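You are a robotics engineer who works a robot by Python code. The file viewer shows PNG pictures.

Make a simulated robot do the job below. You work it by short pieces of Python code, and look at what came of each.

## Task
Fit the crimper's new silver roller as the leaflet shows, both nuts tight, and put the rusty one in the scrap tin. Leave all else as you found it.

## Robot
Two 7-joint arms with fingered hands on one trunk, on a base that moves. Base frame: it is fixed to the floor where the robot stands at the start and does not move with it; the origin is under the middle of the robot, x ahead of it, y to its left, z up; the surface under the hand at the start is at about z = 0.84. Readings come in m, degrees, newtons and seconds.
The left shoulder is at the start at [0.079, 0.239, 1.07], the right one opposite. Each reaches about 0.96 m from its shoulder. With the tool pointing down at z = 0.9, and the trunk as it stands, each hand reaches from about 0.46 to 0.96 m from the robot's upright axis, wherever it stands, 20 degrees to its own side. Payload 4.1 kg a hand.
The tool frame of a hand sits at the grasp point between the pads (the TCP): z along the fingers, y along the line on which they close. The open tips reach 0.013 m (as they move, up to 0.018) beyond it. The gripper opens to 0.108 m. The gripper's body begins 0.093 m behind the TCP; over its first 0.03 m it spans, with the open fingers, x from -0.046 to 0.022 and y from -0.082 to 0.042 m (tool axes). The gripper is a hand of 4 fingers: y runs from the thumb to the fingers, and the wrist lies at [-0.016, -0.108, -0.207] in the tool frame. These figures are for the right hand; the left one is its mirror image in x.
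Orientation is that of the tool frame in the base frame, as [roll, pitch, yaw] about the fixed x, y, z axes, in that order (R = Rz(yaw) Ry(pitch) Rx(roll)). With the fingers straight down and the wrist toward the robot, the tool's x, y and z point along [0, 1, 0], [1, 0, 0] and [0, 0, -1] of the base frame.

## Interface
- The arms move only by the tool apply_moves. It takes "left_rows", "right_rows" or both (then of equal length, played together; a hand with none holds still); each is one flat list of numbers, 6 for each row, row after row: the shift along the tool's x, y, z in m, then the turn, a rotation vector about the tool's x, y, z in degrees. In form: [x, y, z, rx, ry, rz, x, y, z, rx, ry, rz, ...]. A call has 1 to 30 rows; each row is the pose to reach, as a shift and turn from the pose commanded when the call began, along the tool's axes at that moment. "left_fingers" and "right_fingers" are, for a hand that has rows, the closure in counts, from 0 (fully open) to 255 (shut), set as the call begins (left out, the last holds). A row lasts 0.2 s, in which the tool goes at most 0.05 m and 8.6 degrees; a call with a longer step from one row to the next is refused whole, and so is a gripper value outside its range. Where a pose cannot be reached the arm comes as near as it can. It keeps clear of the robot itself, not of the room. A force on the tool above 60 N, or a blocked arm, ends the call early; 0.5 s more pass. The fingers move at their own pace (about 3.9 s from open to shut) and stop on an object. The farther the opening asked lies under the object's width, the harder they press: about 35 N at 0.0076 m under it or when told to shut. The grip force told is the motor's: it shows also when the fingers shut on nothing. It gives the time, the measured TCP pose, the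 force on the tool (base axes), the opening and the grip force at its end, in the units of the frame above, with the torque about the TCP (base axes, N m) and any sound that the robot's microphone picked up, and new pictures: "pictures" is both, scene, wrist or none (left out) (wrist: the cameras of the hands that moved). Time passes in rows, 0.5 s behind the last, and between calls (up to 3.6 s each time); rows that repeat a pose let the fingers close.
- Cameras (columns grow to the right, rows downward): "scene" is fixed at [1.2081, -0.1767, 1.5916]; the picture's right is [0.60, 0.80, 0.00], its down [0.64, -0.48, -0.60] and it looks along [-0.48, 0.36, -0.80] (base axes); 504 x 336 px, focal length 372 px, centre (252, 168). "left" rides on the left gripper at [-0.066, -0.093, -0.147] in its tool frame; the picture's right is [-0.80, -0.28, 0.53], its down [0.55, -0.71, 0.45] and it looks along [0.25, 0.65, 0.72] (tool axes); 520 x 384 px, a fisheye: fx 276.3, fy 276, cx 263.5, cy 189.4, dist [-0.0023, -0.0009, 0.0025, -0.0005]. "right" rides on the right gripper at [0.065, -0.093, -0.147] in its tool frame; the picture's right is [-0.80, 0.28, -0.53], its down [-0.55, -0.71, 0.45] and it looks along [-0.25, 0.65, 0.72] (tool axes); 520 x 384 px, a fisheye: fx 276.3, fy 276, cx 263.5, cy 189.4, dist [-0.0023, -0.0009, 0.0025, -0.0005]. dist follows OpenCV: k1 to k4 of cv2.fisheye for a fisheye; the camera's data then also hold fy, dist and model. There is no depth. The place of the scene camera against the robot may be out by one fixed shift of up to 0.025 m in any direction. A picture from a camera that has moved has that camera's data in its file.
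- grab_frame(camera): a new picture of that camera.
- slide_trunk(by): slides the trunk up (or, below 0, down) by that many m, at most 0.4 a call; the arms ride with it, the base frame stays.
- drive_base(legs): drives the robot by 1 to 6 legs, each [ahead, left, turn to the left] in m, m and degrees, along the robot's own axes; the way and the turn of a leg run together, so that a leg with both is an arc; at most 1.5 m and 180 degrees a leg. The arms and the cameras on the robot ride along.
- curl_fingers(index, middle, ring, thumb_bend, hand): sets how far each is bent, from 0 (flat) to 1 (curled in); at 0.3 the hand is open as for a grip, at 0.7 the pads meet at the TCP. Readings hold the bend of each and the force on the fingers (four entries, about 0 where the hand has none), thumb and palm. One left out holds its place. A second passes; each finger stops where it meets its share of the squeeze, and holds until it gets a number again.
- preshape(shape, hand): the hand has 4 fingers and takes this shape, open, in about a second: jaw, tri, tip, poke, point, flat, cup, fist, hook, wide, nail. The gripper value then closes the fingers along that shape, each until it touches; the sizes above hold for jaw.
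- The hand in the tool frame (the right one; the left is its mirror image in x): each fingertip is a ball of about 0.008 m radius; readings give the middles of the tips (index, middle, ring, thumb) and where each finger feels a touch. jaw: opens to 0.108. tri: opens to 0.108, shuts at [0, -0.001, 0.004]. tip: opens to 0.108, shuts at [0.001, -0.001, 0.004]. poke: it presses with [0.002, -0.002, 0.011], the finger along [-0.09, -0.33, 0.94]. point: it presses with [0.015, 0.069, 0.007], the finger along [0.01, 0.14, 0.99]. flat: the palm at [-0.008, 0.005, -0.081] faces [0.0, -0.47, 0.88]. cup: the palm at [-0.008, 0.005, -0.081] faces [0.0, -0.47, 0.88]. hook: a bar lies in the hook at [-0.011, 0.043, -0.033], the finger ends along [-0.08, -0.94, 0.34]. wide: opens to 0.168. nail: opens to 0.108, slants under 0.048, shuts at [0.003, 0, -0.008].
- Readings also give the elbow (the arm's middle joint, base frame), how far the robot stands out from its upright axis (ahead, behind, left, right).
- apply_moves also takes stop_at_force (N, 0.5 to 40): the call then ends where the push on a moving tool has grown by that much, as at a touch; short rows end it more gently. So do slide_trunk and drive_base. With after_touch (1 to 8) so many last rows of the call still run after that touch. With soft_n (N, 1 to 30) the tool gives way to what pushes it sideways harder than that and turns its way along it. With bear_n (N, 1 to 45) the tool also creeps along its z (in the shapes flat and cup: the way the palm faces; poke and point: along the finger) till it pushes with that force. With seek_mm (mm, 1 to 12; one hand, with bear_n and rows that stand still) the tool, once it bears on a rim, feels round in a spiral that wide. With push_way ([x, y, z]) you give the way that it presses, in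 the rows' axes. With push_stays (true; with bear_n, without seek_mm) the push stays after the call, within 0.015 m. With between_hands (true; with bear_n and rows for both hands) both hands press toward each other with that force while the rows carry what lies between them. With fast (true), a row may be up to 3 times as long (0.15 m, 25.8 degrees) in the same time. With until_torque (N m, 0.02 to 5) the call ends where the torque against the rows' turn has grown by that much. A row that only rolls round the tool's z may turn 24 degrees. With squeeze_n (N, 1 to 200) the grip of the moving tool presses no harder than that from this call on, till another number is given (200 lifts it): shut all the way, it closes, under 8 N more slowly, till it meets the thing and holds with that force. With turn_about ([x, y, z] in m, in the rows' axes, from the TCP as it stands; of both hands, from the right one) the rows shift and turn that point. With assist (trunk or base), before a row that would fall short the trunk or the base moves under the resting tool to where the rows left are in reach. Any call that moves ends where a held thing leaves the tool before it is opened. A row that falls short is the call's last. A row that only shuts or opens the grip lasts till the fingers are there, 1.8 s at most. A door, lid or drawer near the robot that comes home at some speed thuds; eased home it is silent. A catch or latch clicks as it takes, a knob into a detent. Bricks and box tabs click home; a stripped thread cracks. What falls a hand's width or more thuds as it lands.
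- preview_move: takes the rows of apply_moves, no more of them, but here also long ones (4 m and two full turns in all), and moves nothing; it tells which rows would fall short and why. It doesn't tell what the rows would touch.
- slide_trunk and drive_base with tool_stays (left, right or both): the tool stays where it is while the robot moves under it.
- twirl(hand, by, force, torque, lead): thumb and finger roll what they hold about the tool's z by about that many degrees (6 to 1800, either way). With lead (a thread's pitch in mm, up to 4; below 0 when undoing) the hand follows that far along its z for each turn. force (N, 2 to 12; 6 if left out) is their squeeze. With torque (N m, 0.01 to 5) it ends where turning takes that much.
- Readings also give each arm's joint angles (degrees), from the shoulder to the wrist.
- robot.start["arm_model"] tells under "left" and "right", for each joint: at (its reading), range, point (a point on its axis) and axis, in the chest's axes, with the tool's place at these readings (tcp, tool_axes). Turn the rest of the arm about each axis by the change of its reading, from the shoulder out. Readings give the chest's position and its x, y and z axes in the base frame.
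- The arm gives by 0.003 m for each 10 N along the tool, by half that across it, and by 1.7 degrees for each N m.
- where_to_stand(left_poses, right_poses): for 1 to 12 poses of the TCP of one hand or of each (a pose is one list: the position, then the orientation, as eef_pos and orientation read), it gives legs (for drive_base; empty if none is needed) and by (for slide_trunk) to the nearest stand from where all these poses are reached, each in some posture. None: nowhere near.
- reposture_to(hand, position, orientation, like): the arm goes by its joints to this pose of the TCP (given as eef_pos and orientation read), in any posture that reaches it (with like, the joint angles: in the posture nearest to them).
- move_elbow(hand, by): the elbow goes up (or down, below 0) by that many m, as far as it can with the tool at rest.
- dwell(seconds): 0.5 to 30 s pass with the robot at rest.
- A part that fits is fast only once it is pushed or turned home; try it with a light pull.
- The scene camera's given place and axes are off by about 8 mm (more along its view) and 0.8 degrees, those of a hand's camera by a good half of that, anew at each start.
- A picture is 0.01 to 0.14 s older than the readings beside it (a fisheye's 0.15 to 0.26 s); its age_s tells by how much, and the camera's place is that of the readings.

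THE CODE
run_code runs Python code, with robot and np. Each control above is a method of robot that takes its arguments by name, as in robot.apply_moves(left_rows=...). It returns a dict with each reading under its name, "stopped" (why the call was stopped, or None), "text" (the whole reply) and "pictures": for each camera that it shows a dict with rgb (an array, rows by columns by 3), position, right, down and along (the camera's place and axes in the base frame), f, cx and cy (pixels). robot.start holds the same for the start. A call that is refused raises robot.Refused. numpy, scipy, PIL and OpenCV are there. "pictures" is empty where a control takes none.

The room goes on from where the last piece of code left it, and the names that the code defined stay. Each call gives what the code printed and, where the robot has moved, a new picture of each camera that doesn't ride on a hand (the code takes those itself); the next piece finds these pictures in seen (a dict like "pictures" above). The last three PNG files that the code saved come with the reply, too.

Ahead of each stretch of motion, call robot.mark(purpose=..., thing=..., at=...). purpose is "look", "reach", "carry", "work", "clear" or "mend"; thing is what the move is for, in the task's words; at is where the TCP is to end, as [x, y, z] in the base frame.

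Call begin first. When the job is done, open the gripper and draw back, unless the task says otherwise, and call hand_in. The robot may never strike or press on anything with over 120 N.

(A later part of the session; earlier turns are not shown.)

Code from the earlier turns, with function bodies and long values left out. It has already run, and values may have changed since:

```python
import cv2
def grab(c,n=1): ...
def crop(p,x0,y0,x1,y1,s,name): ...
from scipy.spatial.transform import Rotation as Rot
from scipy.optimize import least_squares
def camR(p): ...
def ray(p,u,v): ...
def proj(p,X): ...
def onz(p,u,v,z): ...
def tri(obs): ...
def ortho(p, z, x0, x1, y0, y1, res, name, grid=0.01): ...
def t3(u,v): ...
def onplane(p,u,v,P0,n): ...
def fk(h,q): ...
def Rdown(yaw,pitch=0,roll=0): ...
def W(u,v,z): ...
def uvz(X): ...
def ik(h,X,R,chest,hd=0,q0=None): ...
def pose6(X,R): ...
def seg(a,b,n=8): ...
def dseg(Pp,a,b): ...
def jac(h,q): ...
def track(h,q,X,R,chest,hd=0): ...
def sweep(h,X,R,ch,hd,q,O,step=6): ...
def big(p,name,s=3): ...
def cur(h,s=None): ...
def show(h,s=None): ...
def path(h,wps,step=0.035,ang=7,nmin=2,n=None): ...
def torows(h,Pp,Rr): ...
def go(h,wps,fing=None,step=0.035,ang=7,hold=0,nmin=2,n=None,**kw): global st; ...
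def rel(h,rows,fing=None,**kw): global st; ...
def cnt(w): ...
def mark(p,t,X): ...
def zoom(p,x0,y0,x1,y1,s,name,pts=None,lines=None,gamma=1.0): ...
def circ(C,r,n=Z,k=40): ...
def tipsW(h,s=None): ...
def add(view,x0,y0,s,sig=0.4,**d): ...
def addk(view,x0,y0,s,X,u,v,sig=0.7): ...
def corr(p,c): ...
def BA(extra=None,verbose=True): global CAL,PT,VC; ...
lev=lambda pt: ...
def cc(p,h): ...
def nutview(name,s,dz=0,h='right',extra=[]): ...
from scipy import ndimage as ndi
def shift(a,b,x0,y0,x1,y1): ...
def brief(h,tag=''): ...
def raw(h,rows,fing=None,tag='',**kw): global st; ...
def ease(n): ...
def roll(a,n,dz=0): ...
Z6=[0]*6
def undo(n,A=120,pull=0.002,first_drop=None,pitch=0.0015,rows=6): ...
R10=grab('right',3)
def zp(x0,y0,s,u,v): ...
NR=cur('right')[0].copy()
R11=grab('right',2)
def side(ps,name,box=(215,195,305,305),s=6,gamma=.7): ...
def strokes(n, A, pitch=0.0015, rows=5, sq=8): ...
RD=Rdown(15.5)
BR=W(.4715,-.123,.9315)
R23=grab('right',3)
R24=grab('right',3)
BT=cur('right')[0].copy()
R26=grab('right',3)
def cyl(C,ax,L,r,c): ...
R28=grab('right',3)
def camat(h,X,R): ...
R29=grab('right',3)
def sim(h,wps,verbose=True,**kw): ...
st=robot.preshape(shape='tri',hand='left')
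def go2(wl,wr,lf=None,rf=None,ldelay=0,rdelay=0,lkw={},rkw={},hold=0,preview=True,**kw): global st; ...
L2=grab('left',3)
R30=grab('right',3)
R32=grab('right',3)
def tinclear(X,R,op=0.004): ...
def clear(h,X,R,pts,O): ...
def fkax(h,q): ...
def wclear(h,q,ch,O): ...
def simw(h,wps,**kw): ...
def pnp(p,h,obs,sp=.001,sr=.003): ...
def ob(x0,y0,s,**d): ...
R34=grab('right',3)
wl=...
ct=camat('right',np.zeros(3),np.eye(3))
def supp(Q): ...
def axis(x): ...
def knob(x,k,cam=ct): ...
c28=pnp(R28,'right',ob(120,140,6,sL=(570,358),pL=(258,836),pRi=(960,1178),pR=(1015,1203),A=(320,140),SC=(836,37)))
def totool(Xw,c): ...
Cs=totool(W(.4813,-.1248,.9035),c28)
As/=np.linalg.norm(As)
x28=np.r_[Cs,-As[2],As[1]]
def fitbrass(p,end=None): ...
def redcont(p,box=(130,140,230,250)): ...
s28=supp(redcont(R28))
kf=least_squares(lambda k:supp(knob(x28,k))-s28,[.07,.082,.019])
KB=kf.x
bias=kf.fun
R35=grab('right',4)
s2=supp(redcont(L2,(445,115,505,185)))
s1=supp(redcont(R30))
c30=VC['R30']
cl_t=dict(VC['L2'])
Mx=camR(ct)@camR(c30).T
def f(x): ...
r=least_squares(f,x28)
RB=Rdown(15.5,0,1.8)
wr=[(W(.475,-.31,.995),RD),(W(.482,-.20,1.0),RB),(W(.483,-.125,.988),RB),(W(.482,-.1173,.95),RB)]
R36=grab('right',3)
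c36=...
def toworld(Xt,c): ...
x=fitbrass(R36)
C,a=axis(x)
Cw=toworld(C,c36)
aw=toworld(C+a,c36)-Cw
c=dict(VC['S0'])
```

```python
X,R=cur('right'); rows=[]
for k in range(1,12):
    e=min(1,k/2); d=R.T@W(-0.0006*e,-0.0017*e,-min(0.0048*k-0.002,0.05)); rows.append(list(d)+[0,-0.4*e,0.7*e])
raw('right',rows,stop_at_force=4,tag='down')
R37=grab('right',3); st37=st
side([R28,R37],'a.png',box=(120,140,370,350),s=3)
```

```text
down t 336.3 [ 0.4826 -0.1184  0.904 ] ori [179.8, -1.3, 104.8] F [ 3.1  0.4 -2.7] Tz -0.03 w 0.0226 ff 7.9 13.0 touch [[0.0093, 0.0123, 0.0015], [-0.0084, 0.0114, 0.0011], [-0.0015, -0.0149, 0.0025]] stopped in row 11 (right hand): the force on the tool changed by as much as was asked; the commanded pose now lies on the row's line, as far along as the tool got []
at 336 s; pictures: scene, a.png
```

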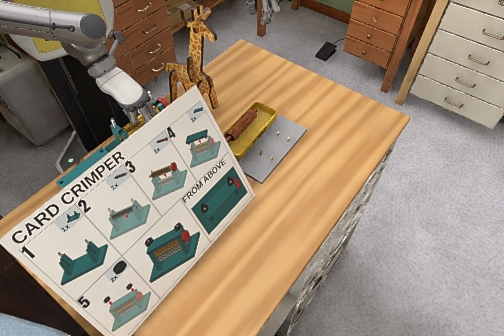

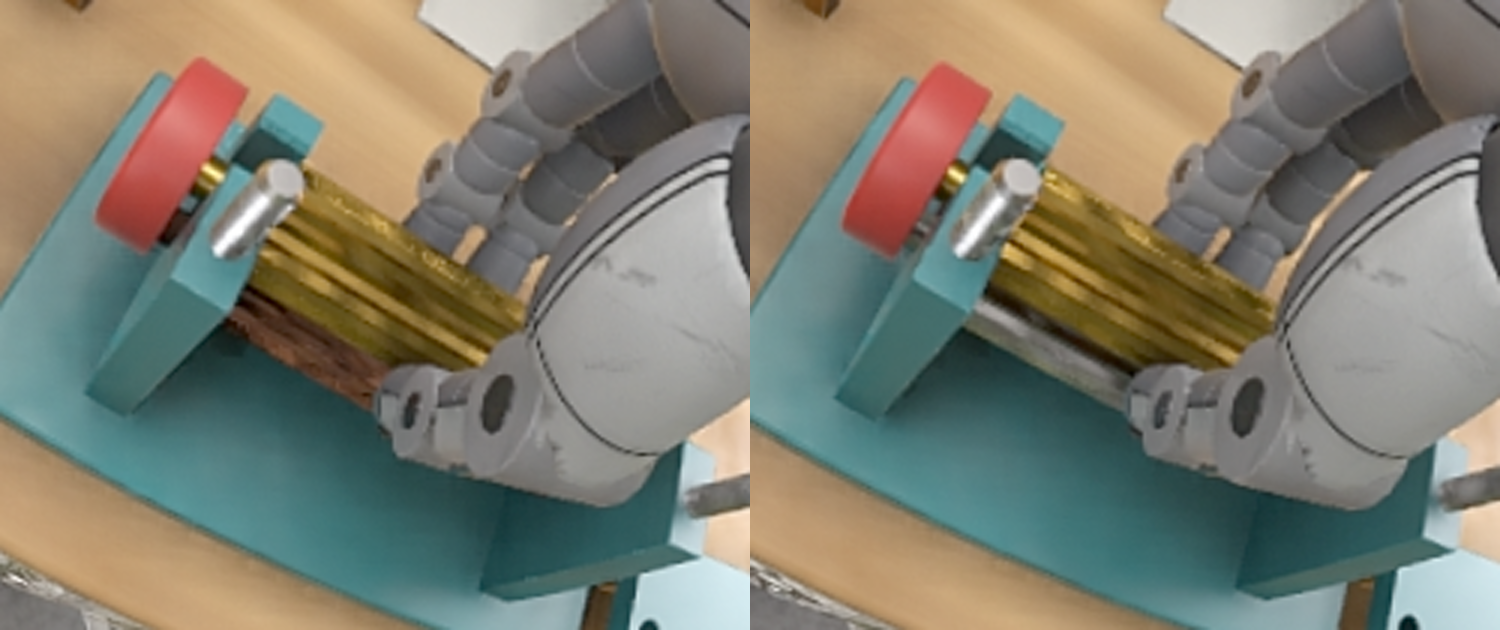

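```python
mark('clear','brass roller',W(.482,-.118,.96))
raw('right',[Z6],fing=cnt(0.042),tag='open')
R38=grab('right',2)
mark('reach','top bar',BT)
go('right',[(W(.482,-.1184,.945),RD),(W(.478,-.16,.985),RD),(W(.462,-.265,.975),RD),(W(.456,-.2956,.915),RD),(W(.456,-.2956,.8635),RD)],fing=cnt(0.058),step=0.03,hold=2)
R39=grab('right',3); st39=st
side([R26,R39],'a.png',box=(80,20,340,330),s=3)
side([R26,R39],'b.png',box=(130,30,210,150),s=9)
```

```text
open t 337.9 [ 0.4819 -0.1188  0.9031] ori [179.8, -1.3, 104.7] F [ 0.9 -0.  -0.4] Tz 0.03 w 0.0442 ff 0.0 0.0 touch []  []
t 341.1 right uvz [ 0.4553 -0.2948  0.8627] ori [180.0, -0.1, 105.6] F [0.4 0.4 0.1] T [0.02, 0.03, -0.02] w 0.0566 gf 0.0 ff [0.1, 0.0, 0.1, 0.0, 0.1, 0.1] stopped None
   tips [[0.0105, 0.0363, 0.0037], [-0.0102, 0.0378, 0.0037], [-0.0271, -0.0075, -0.06], [-0.0033, -0.0367, 0.002]] q [106.6, 67.3, -108.5, 117.5, -114.2, 44.6, -109.3] elbow [ 0.16 -0.53  1.24] chest [-0.0471, 0.001, 1.0695]
   * left_mean force : [0.14, -0.07, -0.05]
   * right_mean force : [0.11, 0.27, -0.22]
   * right joints allow a turn about the tool's z of : [330.0, -20.0]
at 341 s; pictures: scene, a.png, b.png
```

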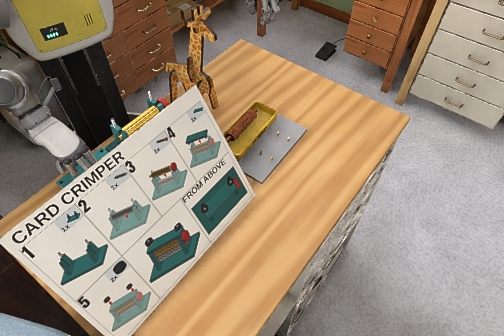

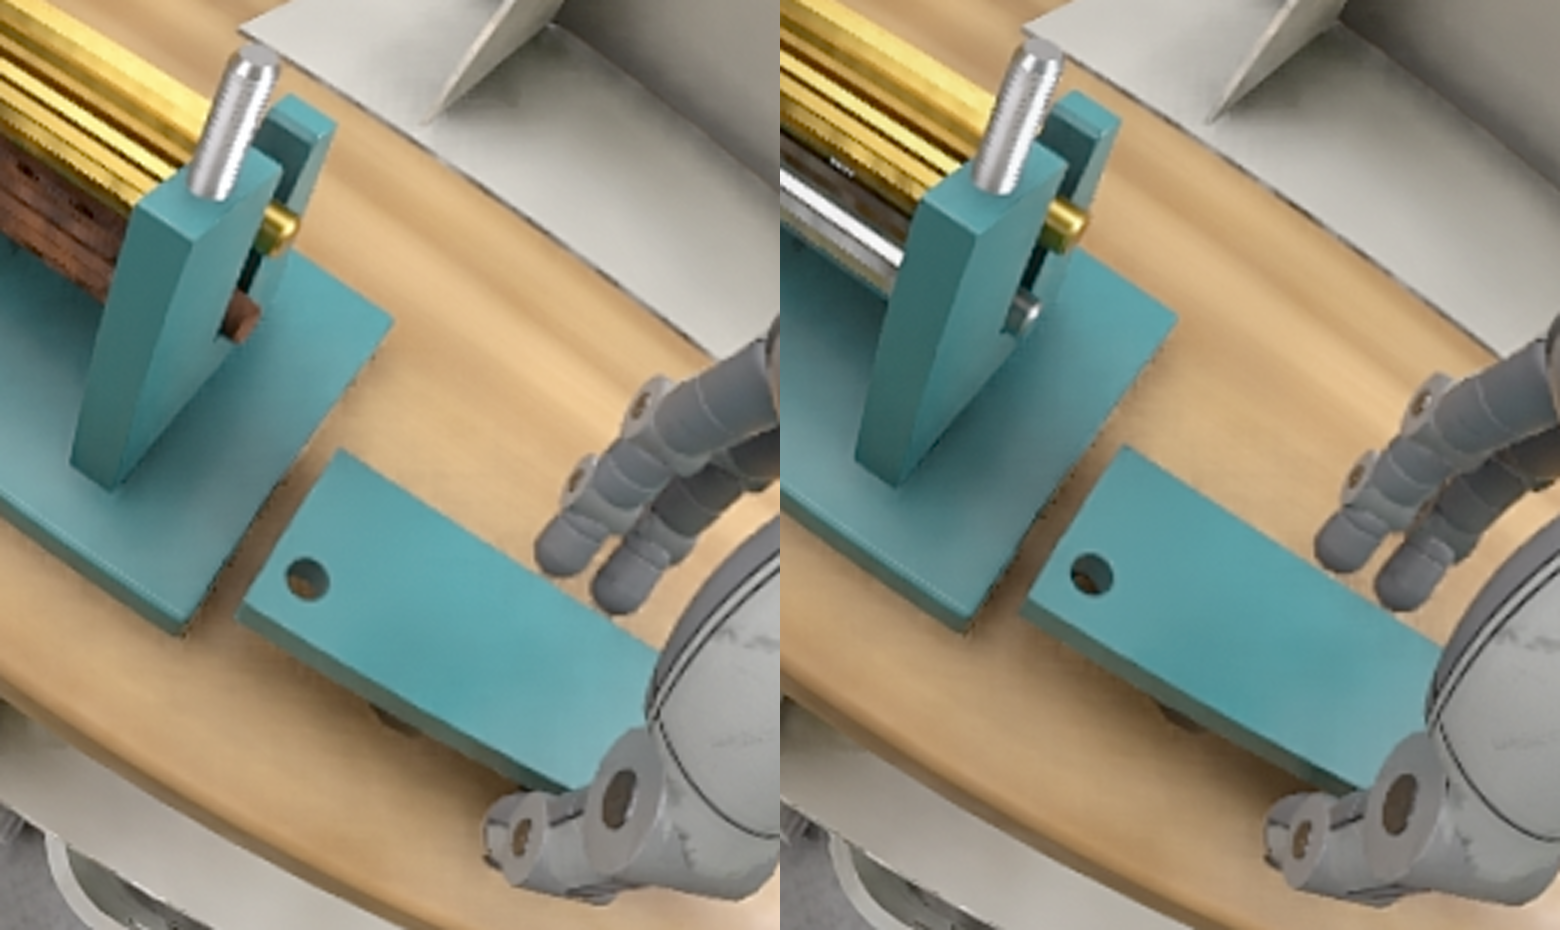

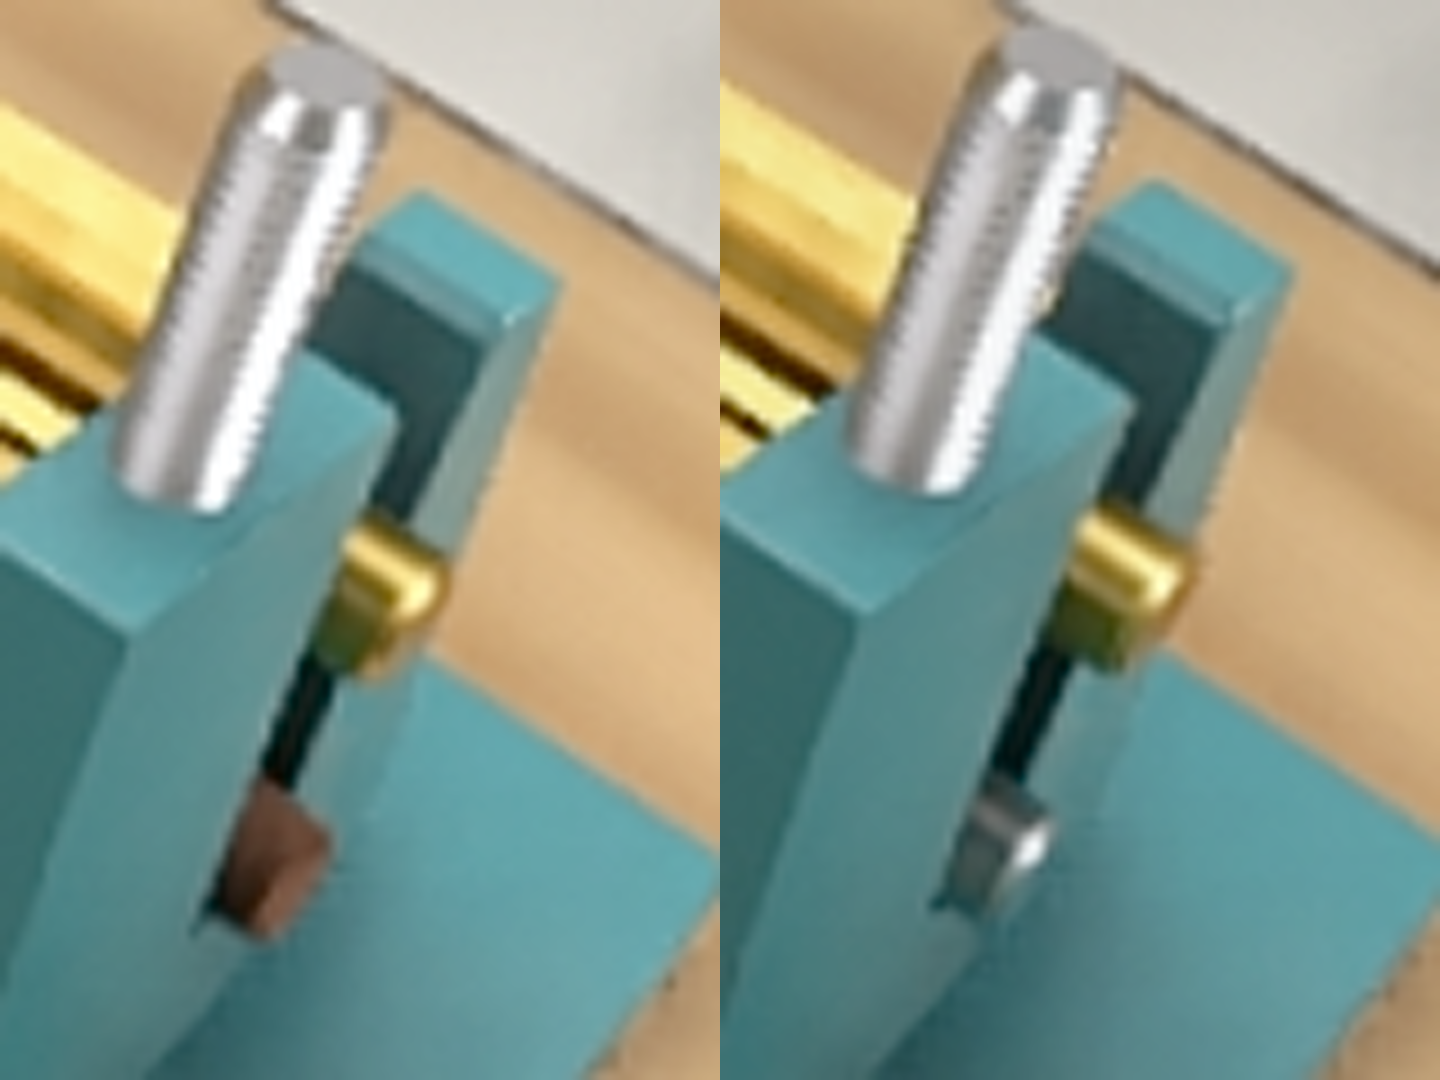

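```python
raw('right',[Z6],fing=255,squeeze_n=12,tag='grip')
R40=grab('right',2)
mark('carry','top bar',BR)
if st['right_grip_width']>0.035 and len([t for t in st['right_touch'] if t])==3:
    go('right',[(W(.4555,-.295,.91),RD),(W(.458,-.288,.96),RD),(W(.465,-.21,.987),RD),(W(.471,-.135,.982),RD),(W(.4716,-.1234,.961),RD)],step=0.026,hold=2)
R41=grab('right',3); st41=st
side([R24,R41],'a.png',box=(120,150,370,350),s=3)
zoom(cc(R41,'right'),120,140,370,350,6,'b.png',pts=[PT[n] for n in ['sL','sR','pL','pRi','pR','A','SC','C']],gamma=.8);
```

```text
grip t 342.6 [ 0.4556 -0.2952  0.8622] ori [180.0, -0.1, 105.5] F [-0.  -0.2  0.1] Tz 0.01 w 0.0402 ff 6.5 11.2 touch [[0.0105, 0.0221, 0.004], [-0.0088, 0.0224, 0.0037], [-0.0027, -0.0225, 0.0034]]  []
t 346.1 right uvz [ 0.4731 -0.1217  0.9615] ori [-179.7, 0.2, 105.5] F [-0.5 -0.3 -0.7] T [0.0, 0.0, -0.02] w 0.0387 gf 11.7 ff [6.4, 5.1, 0.1, 0.1, 11.5, 0.1] stopped None
   tips [[0.0098, 0.0268, 0.005], [-0.0097, 0.0283, 0.0037], [-0.0278, -0.0044, -0.0711], [-0.0012, -0.0279, 0.0029]] q [121.8, 46.9, -102.2, 111.4, -98.9, 55.0, -99.2] elbow [ 0.24 -0.41  1.32] chest [-0.0462, 0.0016, 1.0703]
   * left_mean force : [-0.1, -0.09, 0.08]
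   * right_mean force : [0.17, -0.06, -1.98]
   * right_touch : [[0.0099, 0.0221, 0.0035], [-0.009, 0.023, 0.0042], None, [-0.0017, -0.0222, 0.0029]]
   * right joints allow a turn about the tool's z of : [360.0, -40.0]
at 346 s; pictures: scene, a.png, b.png
```

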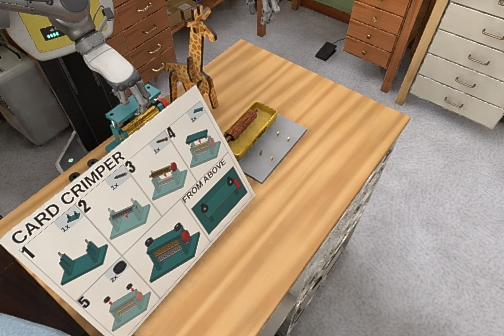

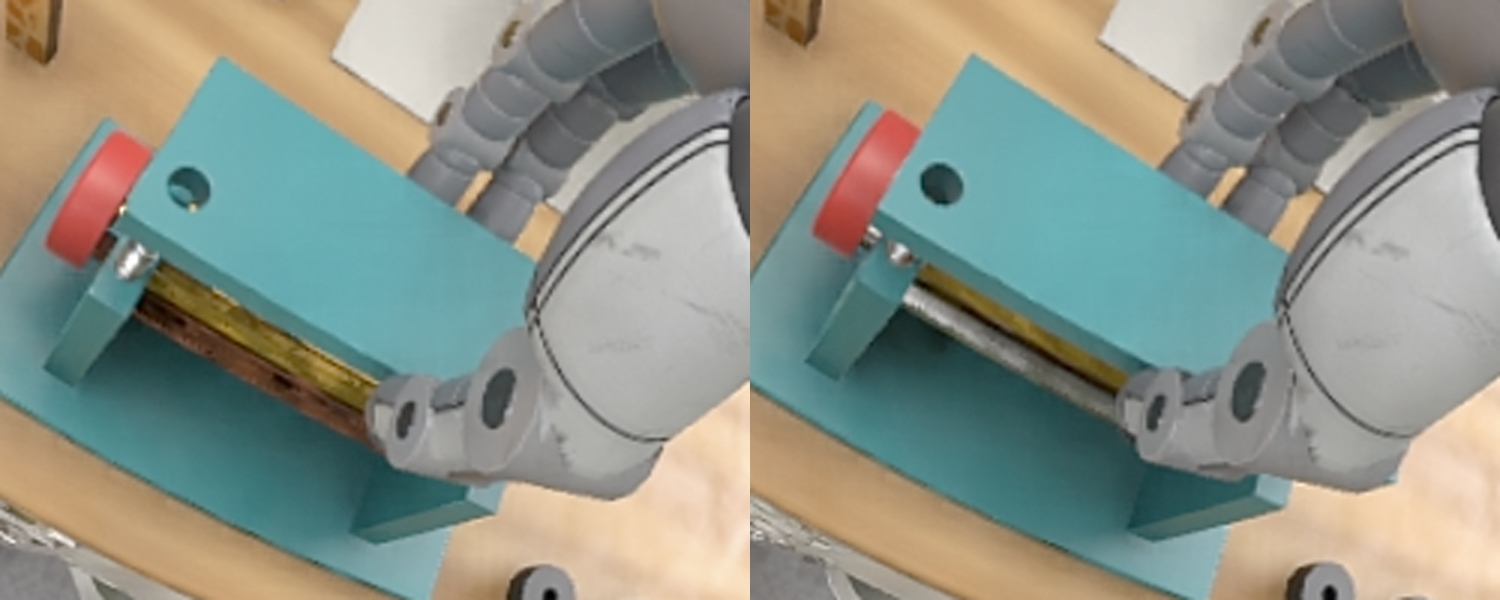

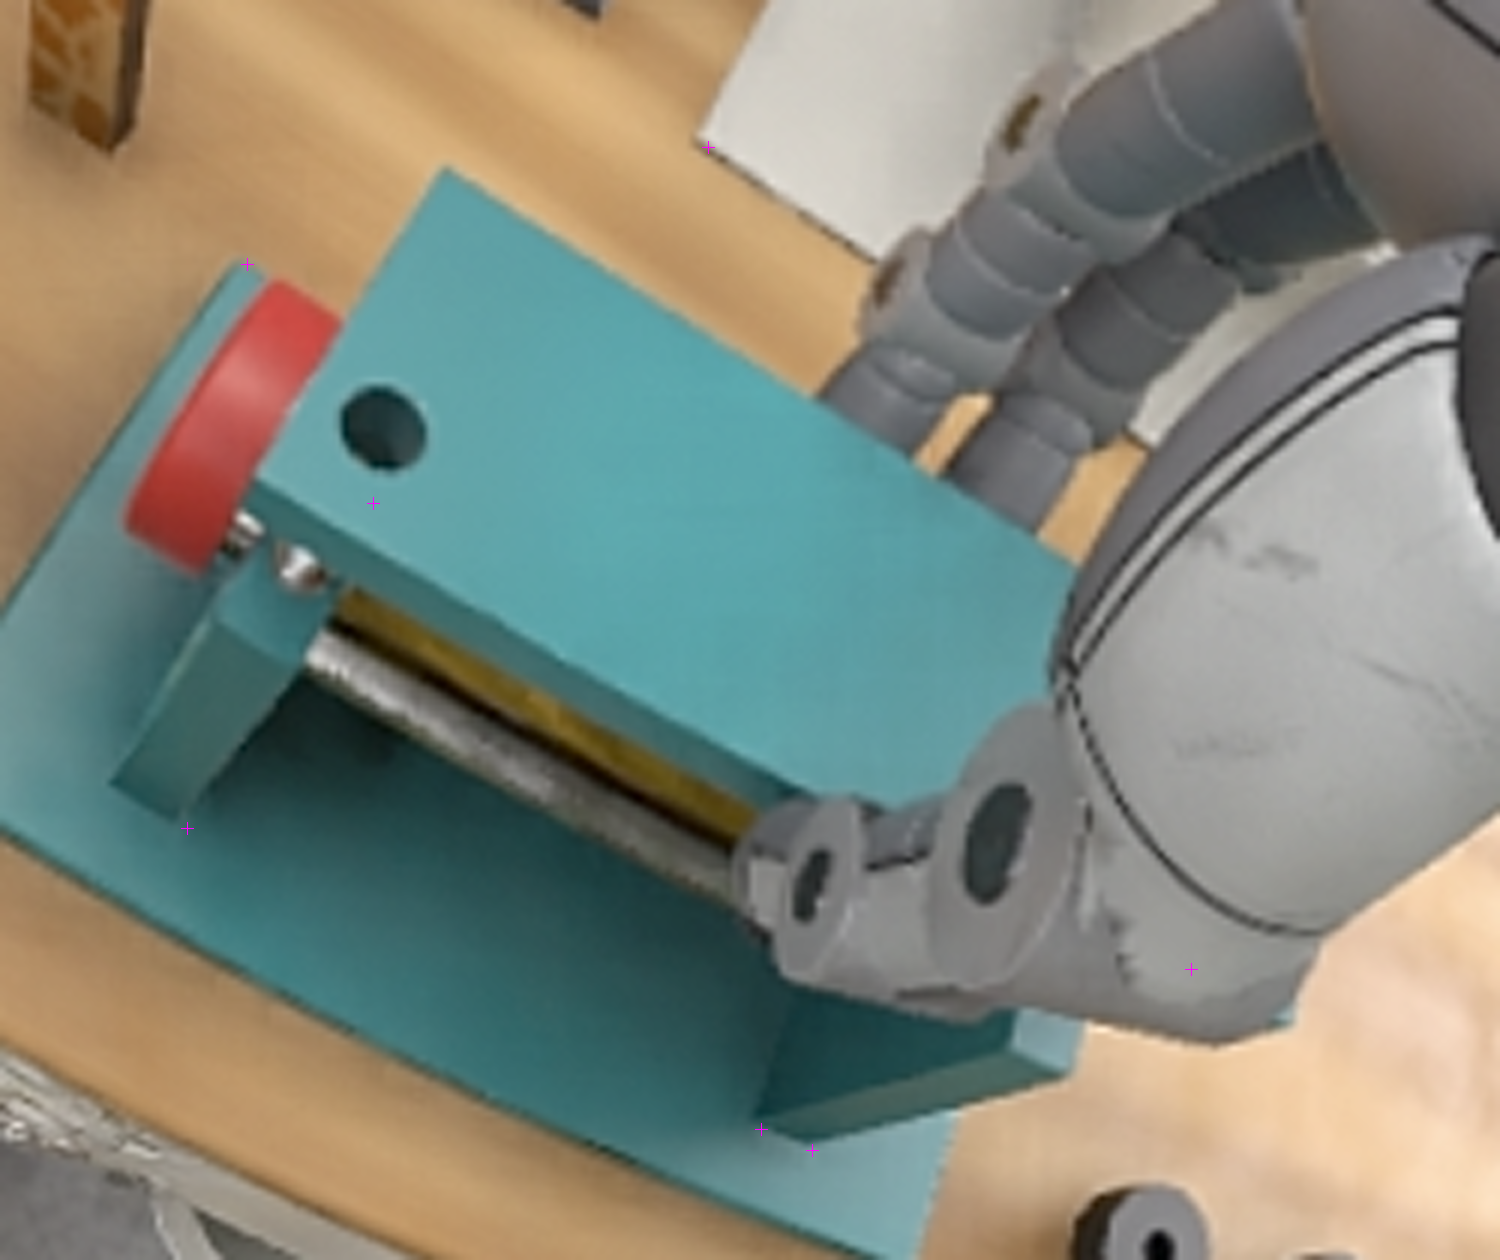

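```python
c41=pnp(R41,'right',ob(120,140,6,A=(240,256),pL=(177,823),pRi=(752,1117),pR=(804,1143),SC=(696,139),MNR=(598,15)),sp=.0015)
hL=PT['sL'].copy(); hR=PT['sR'].copy(); hL[2]=hR[2]=PT['brL'][2]
nl=PT['brL']+(PT['brN']-PT['brR']); nl[2]=hL[2]; Cb=(PT['brL']+PT['brN'])/2
def fitbar(c,o,farline,nearline,z0):
    def T(x,X): return Cb+x[:3]+Rot.from_rotvec(x[3:]).apply(X-Cb)
    def ld(x,a,b,uv):
        Q=proj(c,T(x,np.array(seg(a,b,60)))); i=min(np.argmin(np.linalg.norm(Q-uv,axis=1)),58); t=Q[i+1]-Q[i]; t/=np.linalg.norm(t); d=uv-Q[i]; return t[0]*d[1]-t[1]*d[0]
    def f(x):
        r=[(proj(c,T(x,X))-o[n])/0.5 for n,X in dict(h=hL,fl=PT['brL'],nl=nl).items()]
        r.append([ld(x,PT['brL'],PT['brR'],uv)/.5 for uv in farline]+[ld(x,nl,PT['brN'],uv)/.5 for uv in nearline])
        r.append([(x[2]-z0)/.0007,x[3]/.015,x[4]/.015]); return np.concatenate(r)
    s=least_squares(f,np.r_[0,0,z0,0,0,0],x_scale=.001); print('rms',s.fun.std(),'rot',np.degrees(uvz(s.x[3:])))
    print('holeL off',uvz(T(s.x,hL)-hL),'holeR off',uvz(T(s.x,hR)-hR)); return [T(s.x,X) for X in (hL,hR,PT['brL'],PT['brR'],PT['brN'],nl)]
zz=lambda *a:np.array(zp(120,140,6,*a))
print('TCP',uvz(toworld(np.zeros(3),c41)))
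Bp=fitbar(c41,dict(h=zz(384,430),fl=zz(445,164),nl=zz(258,474)),[zz(812,400),zz(1078,570)],[zz(810,787)],toworld(np.zeros(3),c41)[2]-.9317+.0008)
c=dict(VC['S0']); c['rgb']=grab('scene',3)['rgb']
zoom(c,100,70,180,140,14,'b.png',pts=Bp+[PT['sR']]);
```

```text
pnp rms 0.526451133949331 [ 1.1631  0.9629 -0.9413 -0.7833  3.367   2.6726]
TCP [ 0.4716 -0.1222  0.9636]
rms 0.6203091314917623 rot [-0.0409  0.9393  1.0724]
holeL off [-0.0006  0.0022  0.0324] holeR off [0.0017 0.0022 0.0325]
at 346 s; pictures: b.png
```

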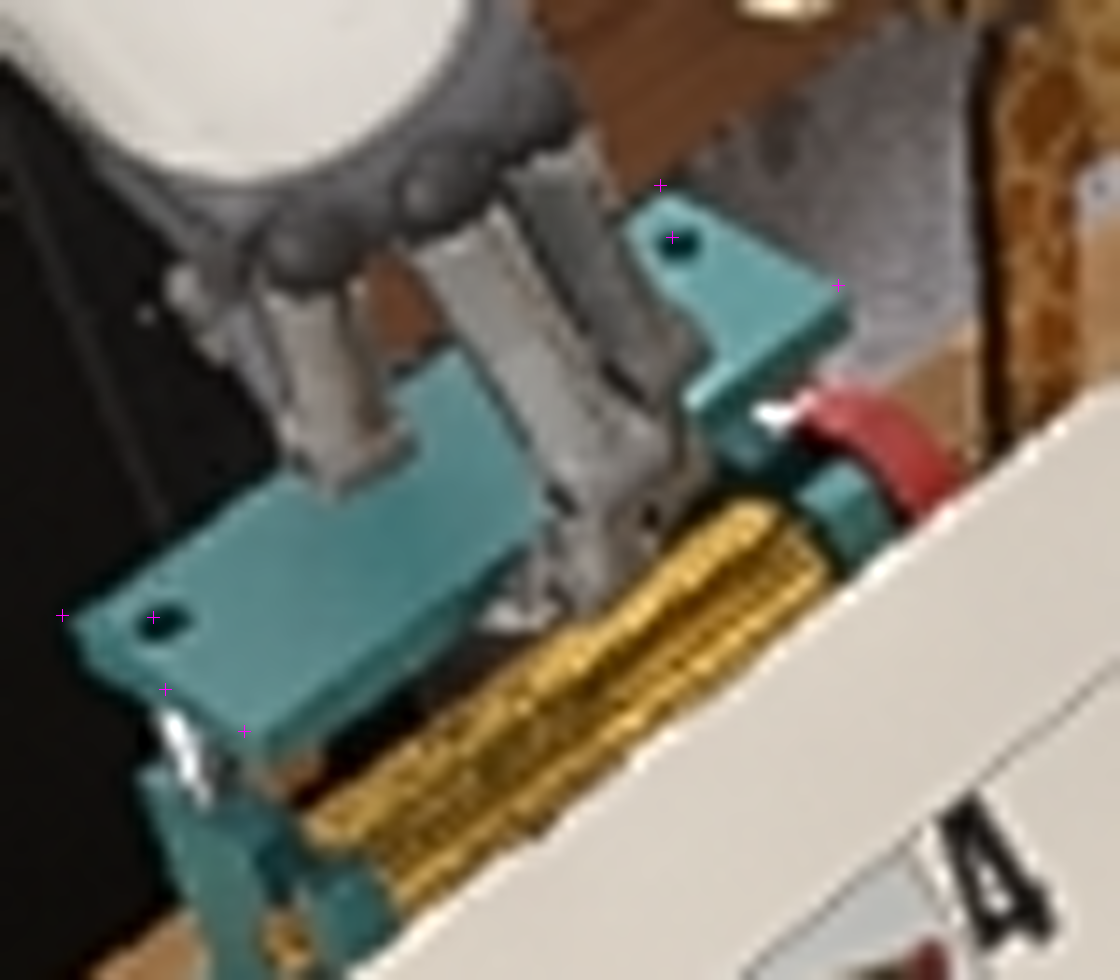

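```python
X,R=cur('right'); rows=[]
for k,dz in enumerate([0.0005,0.002,0.004,0.007,0.010,0.014,0.018,0.022,0.026,0.029,0.032,0.035]):
    d=R.T@W(-0.0015,-0.0019,-dz); rows.append(list(d)+[-0.3,0,0.5])
raw('right',rows,stop_at_force=5,tag='down')
R42=grab('right',3); st42=st
side([R23,R42],'a.png',box=(120,150,370,350),s=3)
zoom(grab('scene',3),100,70,180,150,12,'b.png');
```

```text
down t 349.3 [ 0.4727 -0.1251  0.9315] ori [-180.0, 0.2, 105.2] F [0.8 0.6 0.4] Tz -0.02 w 0.0394 ff 6.8 11.2 touch [[0.0099, 0.0222, 0.0039], [-0.0098, 0.0232, 0.0041], [-0.002, -0.0232, 0.0034]] stopped in row 12 (right hand): the force on the tool changed by as much as was asked; the commanded pose now lies on the row's line, as far along as the tool got []
at 349 s; pictures: scene, a.png, b.png
```

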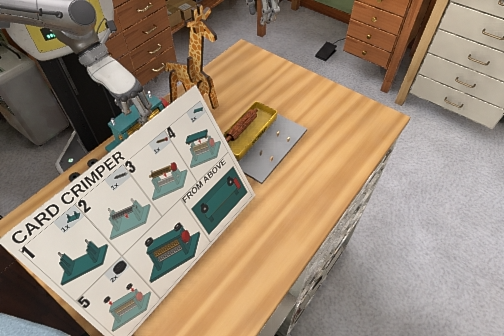

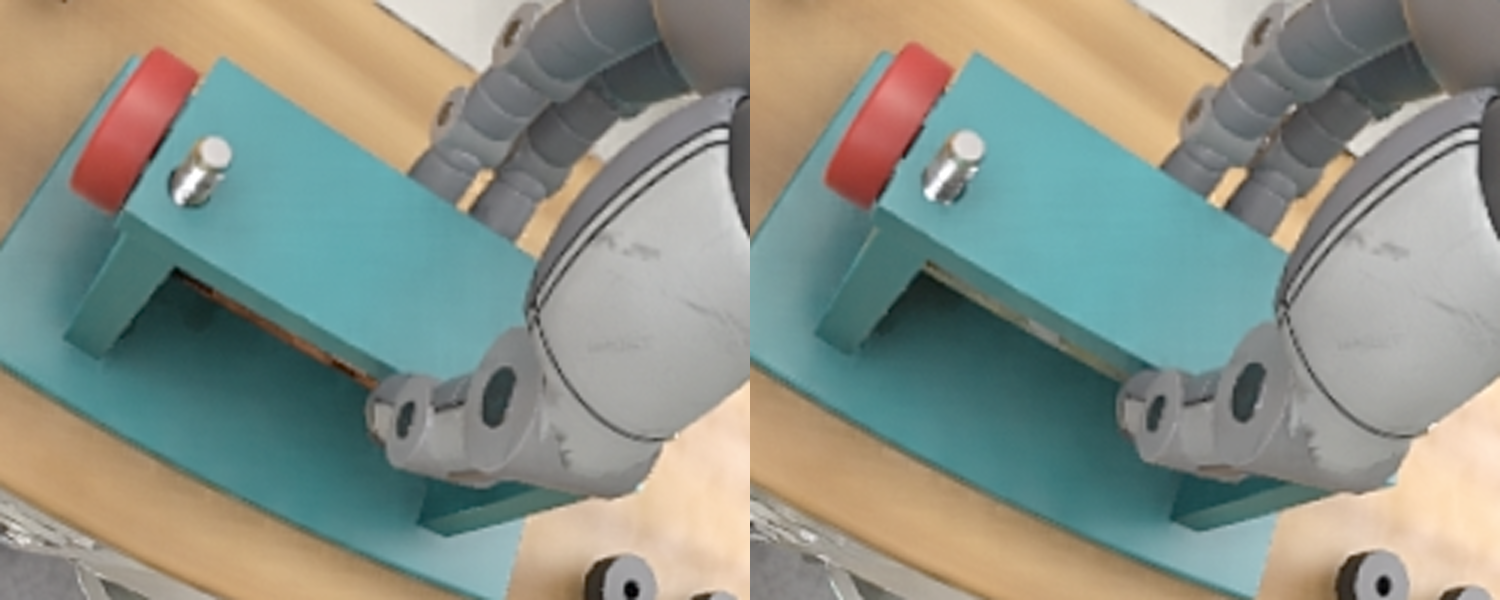

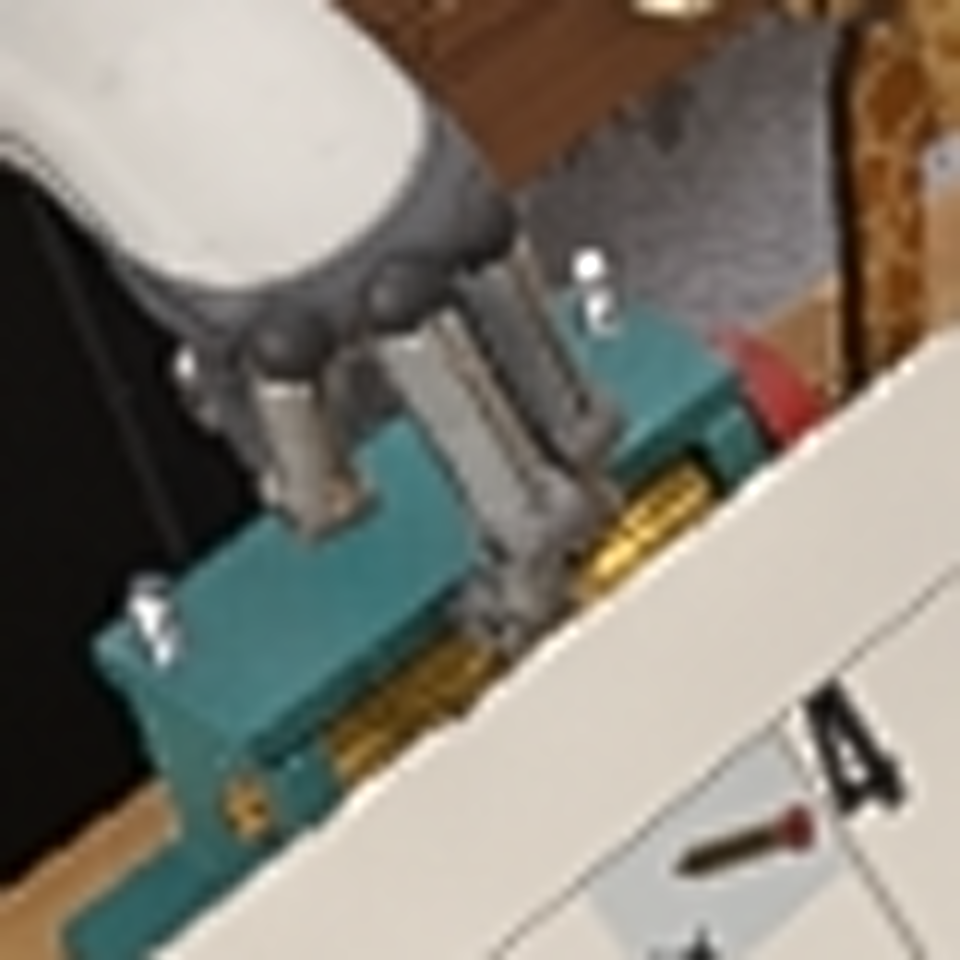

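```python
mark('clear','top bar',W(.4716,-.124,.98))
raw('right',[Z6],fing=cnt(0.058),tag='open')
mark('reach','right nut',NR)
go('right',[(W(.472,-.126,.97),RD),(W(.467,-.175,.99),RD),(W(.452,-.258,.97),RD),(W(.448,-.2703,.905),RD)],step=0.03)
st=robot.preshape(shape='tip',hand='right'); show('right')
R43=grab('right',3); st43=st; c=cc(R43,'right')
zoom(c,0,30,400,350,4,'a.png',pts=[PT[n] for n in ['sR','brR','brN','pR','pRi','pL','B','C','axR','axB']]+[W(.4482,-.2702,.854),W(.448,-.324,.854)],gamma=.8);
```

```text
open t 350.9 [ 0.4729 -0.1249  0.9312] ori [-179.9, 0.2, 105.1] F [ 0.1  0.1 -0.1] Tz -0.01 w 0.0583 ff 0.0 0.1 touch []  []
t 353.4 right uvz [ 0.4432 -0.27    0.903 ] ori [179.8, -0.3, 105.5] F [ 0.3 -0.5  0.9] T [0.04, -0.02, -0.01] w 0.0584 gf 0.2 ff [0.1, 0.1, 0.1, 0.0, 0.0, 0.0] stopped None
   tips [[0.0103, 0.0365, 0.004], [-0.0098, 0.0364, 0.0045], [-0.0269, -0.0065, -0.06], [-0.005, -0.0371, 0.0029]] q [112.6, 67.0, -108.0, 120.2, -109.5, 47.6, -108.0] elbow [ 0.16 -0.52  1.27] chest [-0.0464, 0.0018, 1.0694]
   * right joints allow a turn about the tool's z of : [330.0, -20.0]
t 354.3 right uvz [ 0.4435 -0.27    0.9034] ori [179.8, -0.2, 105.5] F [-0.1  0.1  0.1] T [-0.01, 0.04, 0.01] w 0.1019 gf 0.0 ff [0.1, 0.0, 0.0, 0.0, 0.1, 0.1] stopped None
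   tips [[0.0, 0.0606, 0.0031], [-0.0098, -0.003, -0.0497], [-0.0269, -0.0065, -0.06], [-0.0074, -0.0608, 0.0026]] q [112.6, 66.9, -108.0, 120.2, -109.5, 47.6, -108.1] elbow [ 0.16 -0.52  1.27] chest [-0.0465, 0.0017, 1.0694]
at 355 s; pictures: scene, a.png
```

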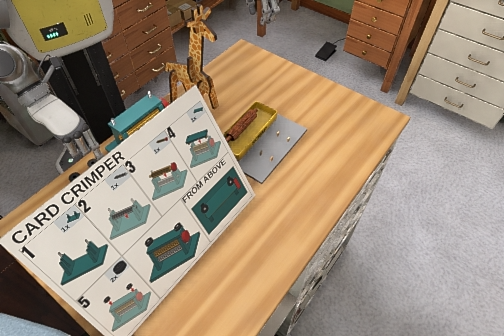

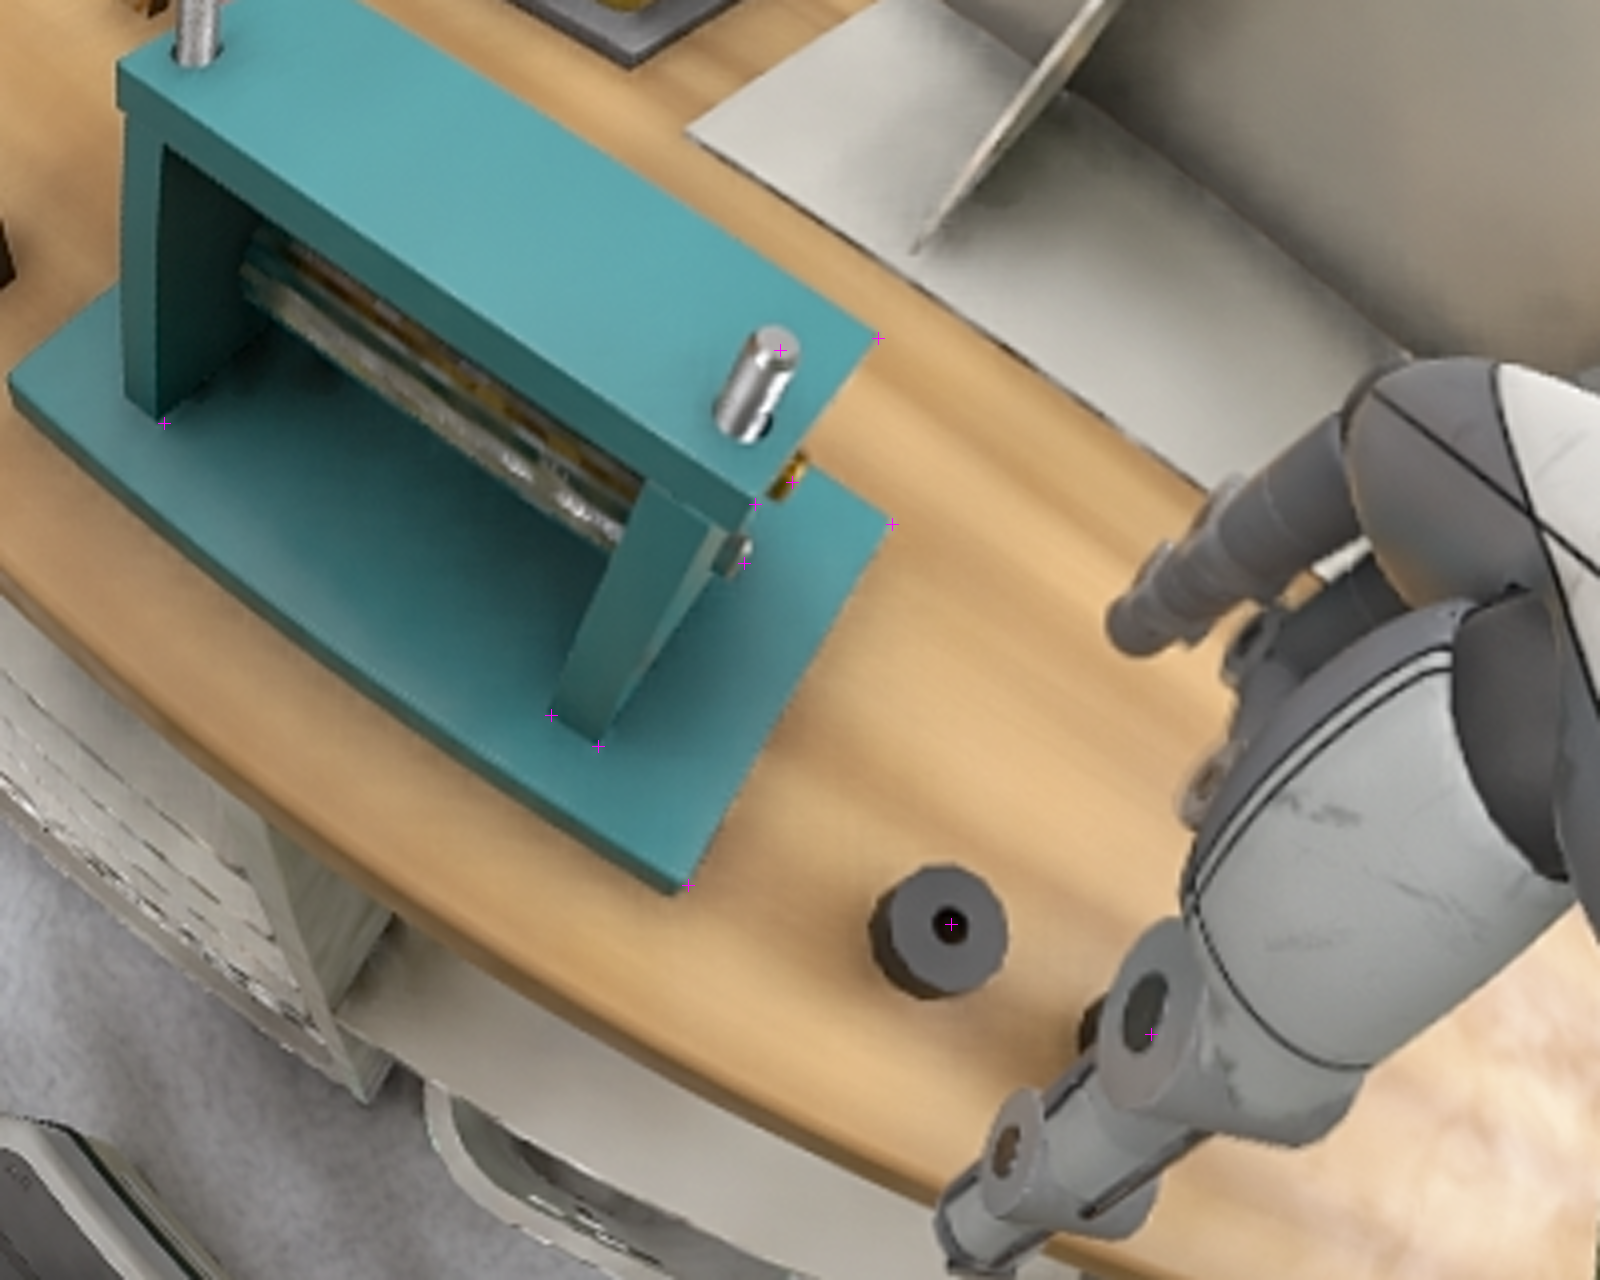

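```python
go('right',[(W(.4455,-.2703,.8555),RD)],fing=cnt(0.04),n=6,hold=2)
R44=grab('right',2); side([R11,R44],'a.png')
```

```text
t 358.7 right uvz [ 0.4469 -0.2697  0.8558] ori [-179.6, 0.2, 105.4] F [-0.5  0.2  0.1] T [0.0, 0.0, 0.01] w 0.0412 gf 0.0 ff [0.1, 0.0, 0.0, 0.1, 0.1, 0.0] stopped None
   tips [[0.0013, 0.0264, 0.0036], [-0.0089, -0.004, -0.0515], [-0.0277, -0.0078, -0.0598], [-0.0027, -0.0286, 0.003]] q [107.1, 63.9, -107.9, 119.9, -117.2, 47.4, -102.7] elbow [ 0.18 -0.52  1.25] chest [-0.0465, 0.0017, 1.0694]
   * left_mean force : [-0.31, 0.24, 0.11]
   * right_mean force : [-0.21, -0.11, -0.42]
   * right joints allow a turn about the tool's z of : [330.0, -20.0]
at 359 s; pictures: scene, a.png
```

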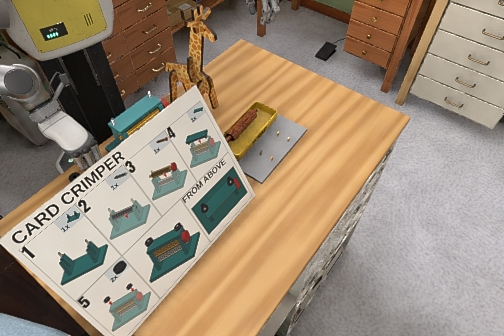

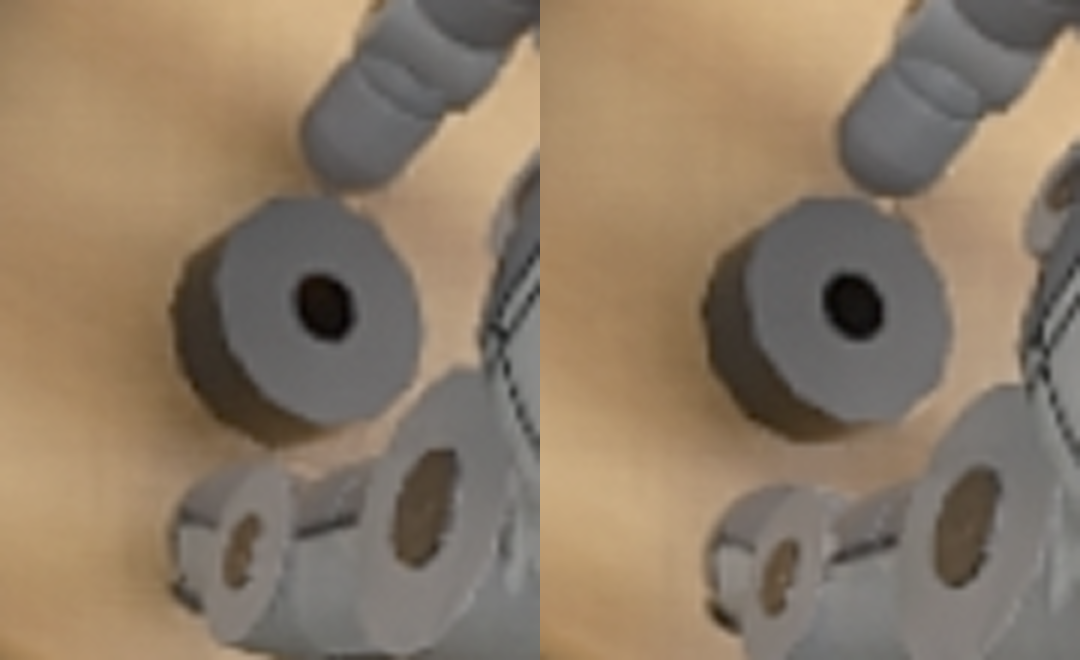

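```python
raw('right',[[-0.0003,0.0007,0.0013]]*5,fing=255,squeeze_n=8,tag='grip')
R45=grab('right',2)
SR=W(.4613,-.1842,.952); mark('carry','right nut',SR)
if 0.018<st['right_grip_width']<0.03:
    go('right',[(W(.4477,-.27,.905),Rdown(17)),(W(.450,-.255,.965),Rdown(28)),(W(.459,-.198,.982),Rdown(41)),(W(.4613,-.1842,.968),Rdown(45))],step=0.026,hold=2)
R46=grab('right',3); st46=st; side([R10,R45,R46],'a.png')
zoom(cc(R46,'right'),60,120,330,380,5,'b.png',pts=[PT[n] for n in ['sR','sL','brL','brR','brN','pR','pRi','pL','D','C']],gamma=.8);
```

```text
grip t 360.1 [ 0.4487 -0.2701  0.8542] ori [-179.6, 0.2, 105.4] F [ 0.2 -0.1  0.1] Tz -0.02 w 0.025 ff 6.5 6.4 touch [[-0.0001, 0.0133, 0.0039], [-0.0013, -0.0146, 0.0031]]  []
t 362.5 right uvz [ 0.4603 -0.1849  0.9697] ori [179.8, 0.3, 134.7] F [ 0.   0.4 -0.6] T [0.03, -0.03, 0.02] w 0.025 gf 7.8 ff [7.5, 0.0, 0.0, 0.0, 7.5, 0.1] stopped None
   tips [[0.0001, 0.0192, 0.0045], [-0.0083, -0.0024, -0.063], [-0.0276, -0.0042, -0.071], [-0.0012, -0.0207, 0.0033]] q [113.7, 63.2, -102.6, 111.6, -82.8, 38.4, -152.1] elbow [ 0.18 -0.5   1.28] chest [-0.0467, 0.0018, 1.0695]
   * left_mean force : [0.1, -0.23, -0.01]
   * right_mean force : [-0.21, 0.45, -0.16]
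   * right_touch : [[0.0004, 0.0147, 0.0039], None, None, [-0.0007, -0.0127, 0.0028]]
   * right joints allow a turn about the tool's z of : [350.0, -10.0]
at 363 s; pictures: scene, a.png, b.png
```

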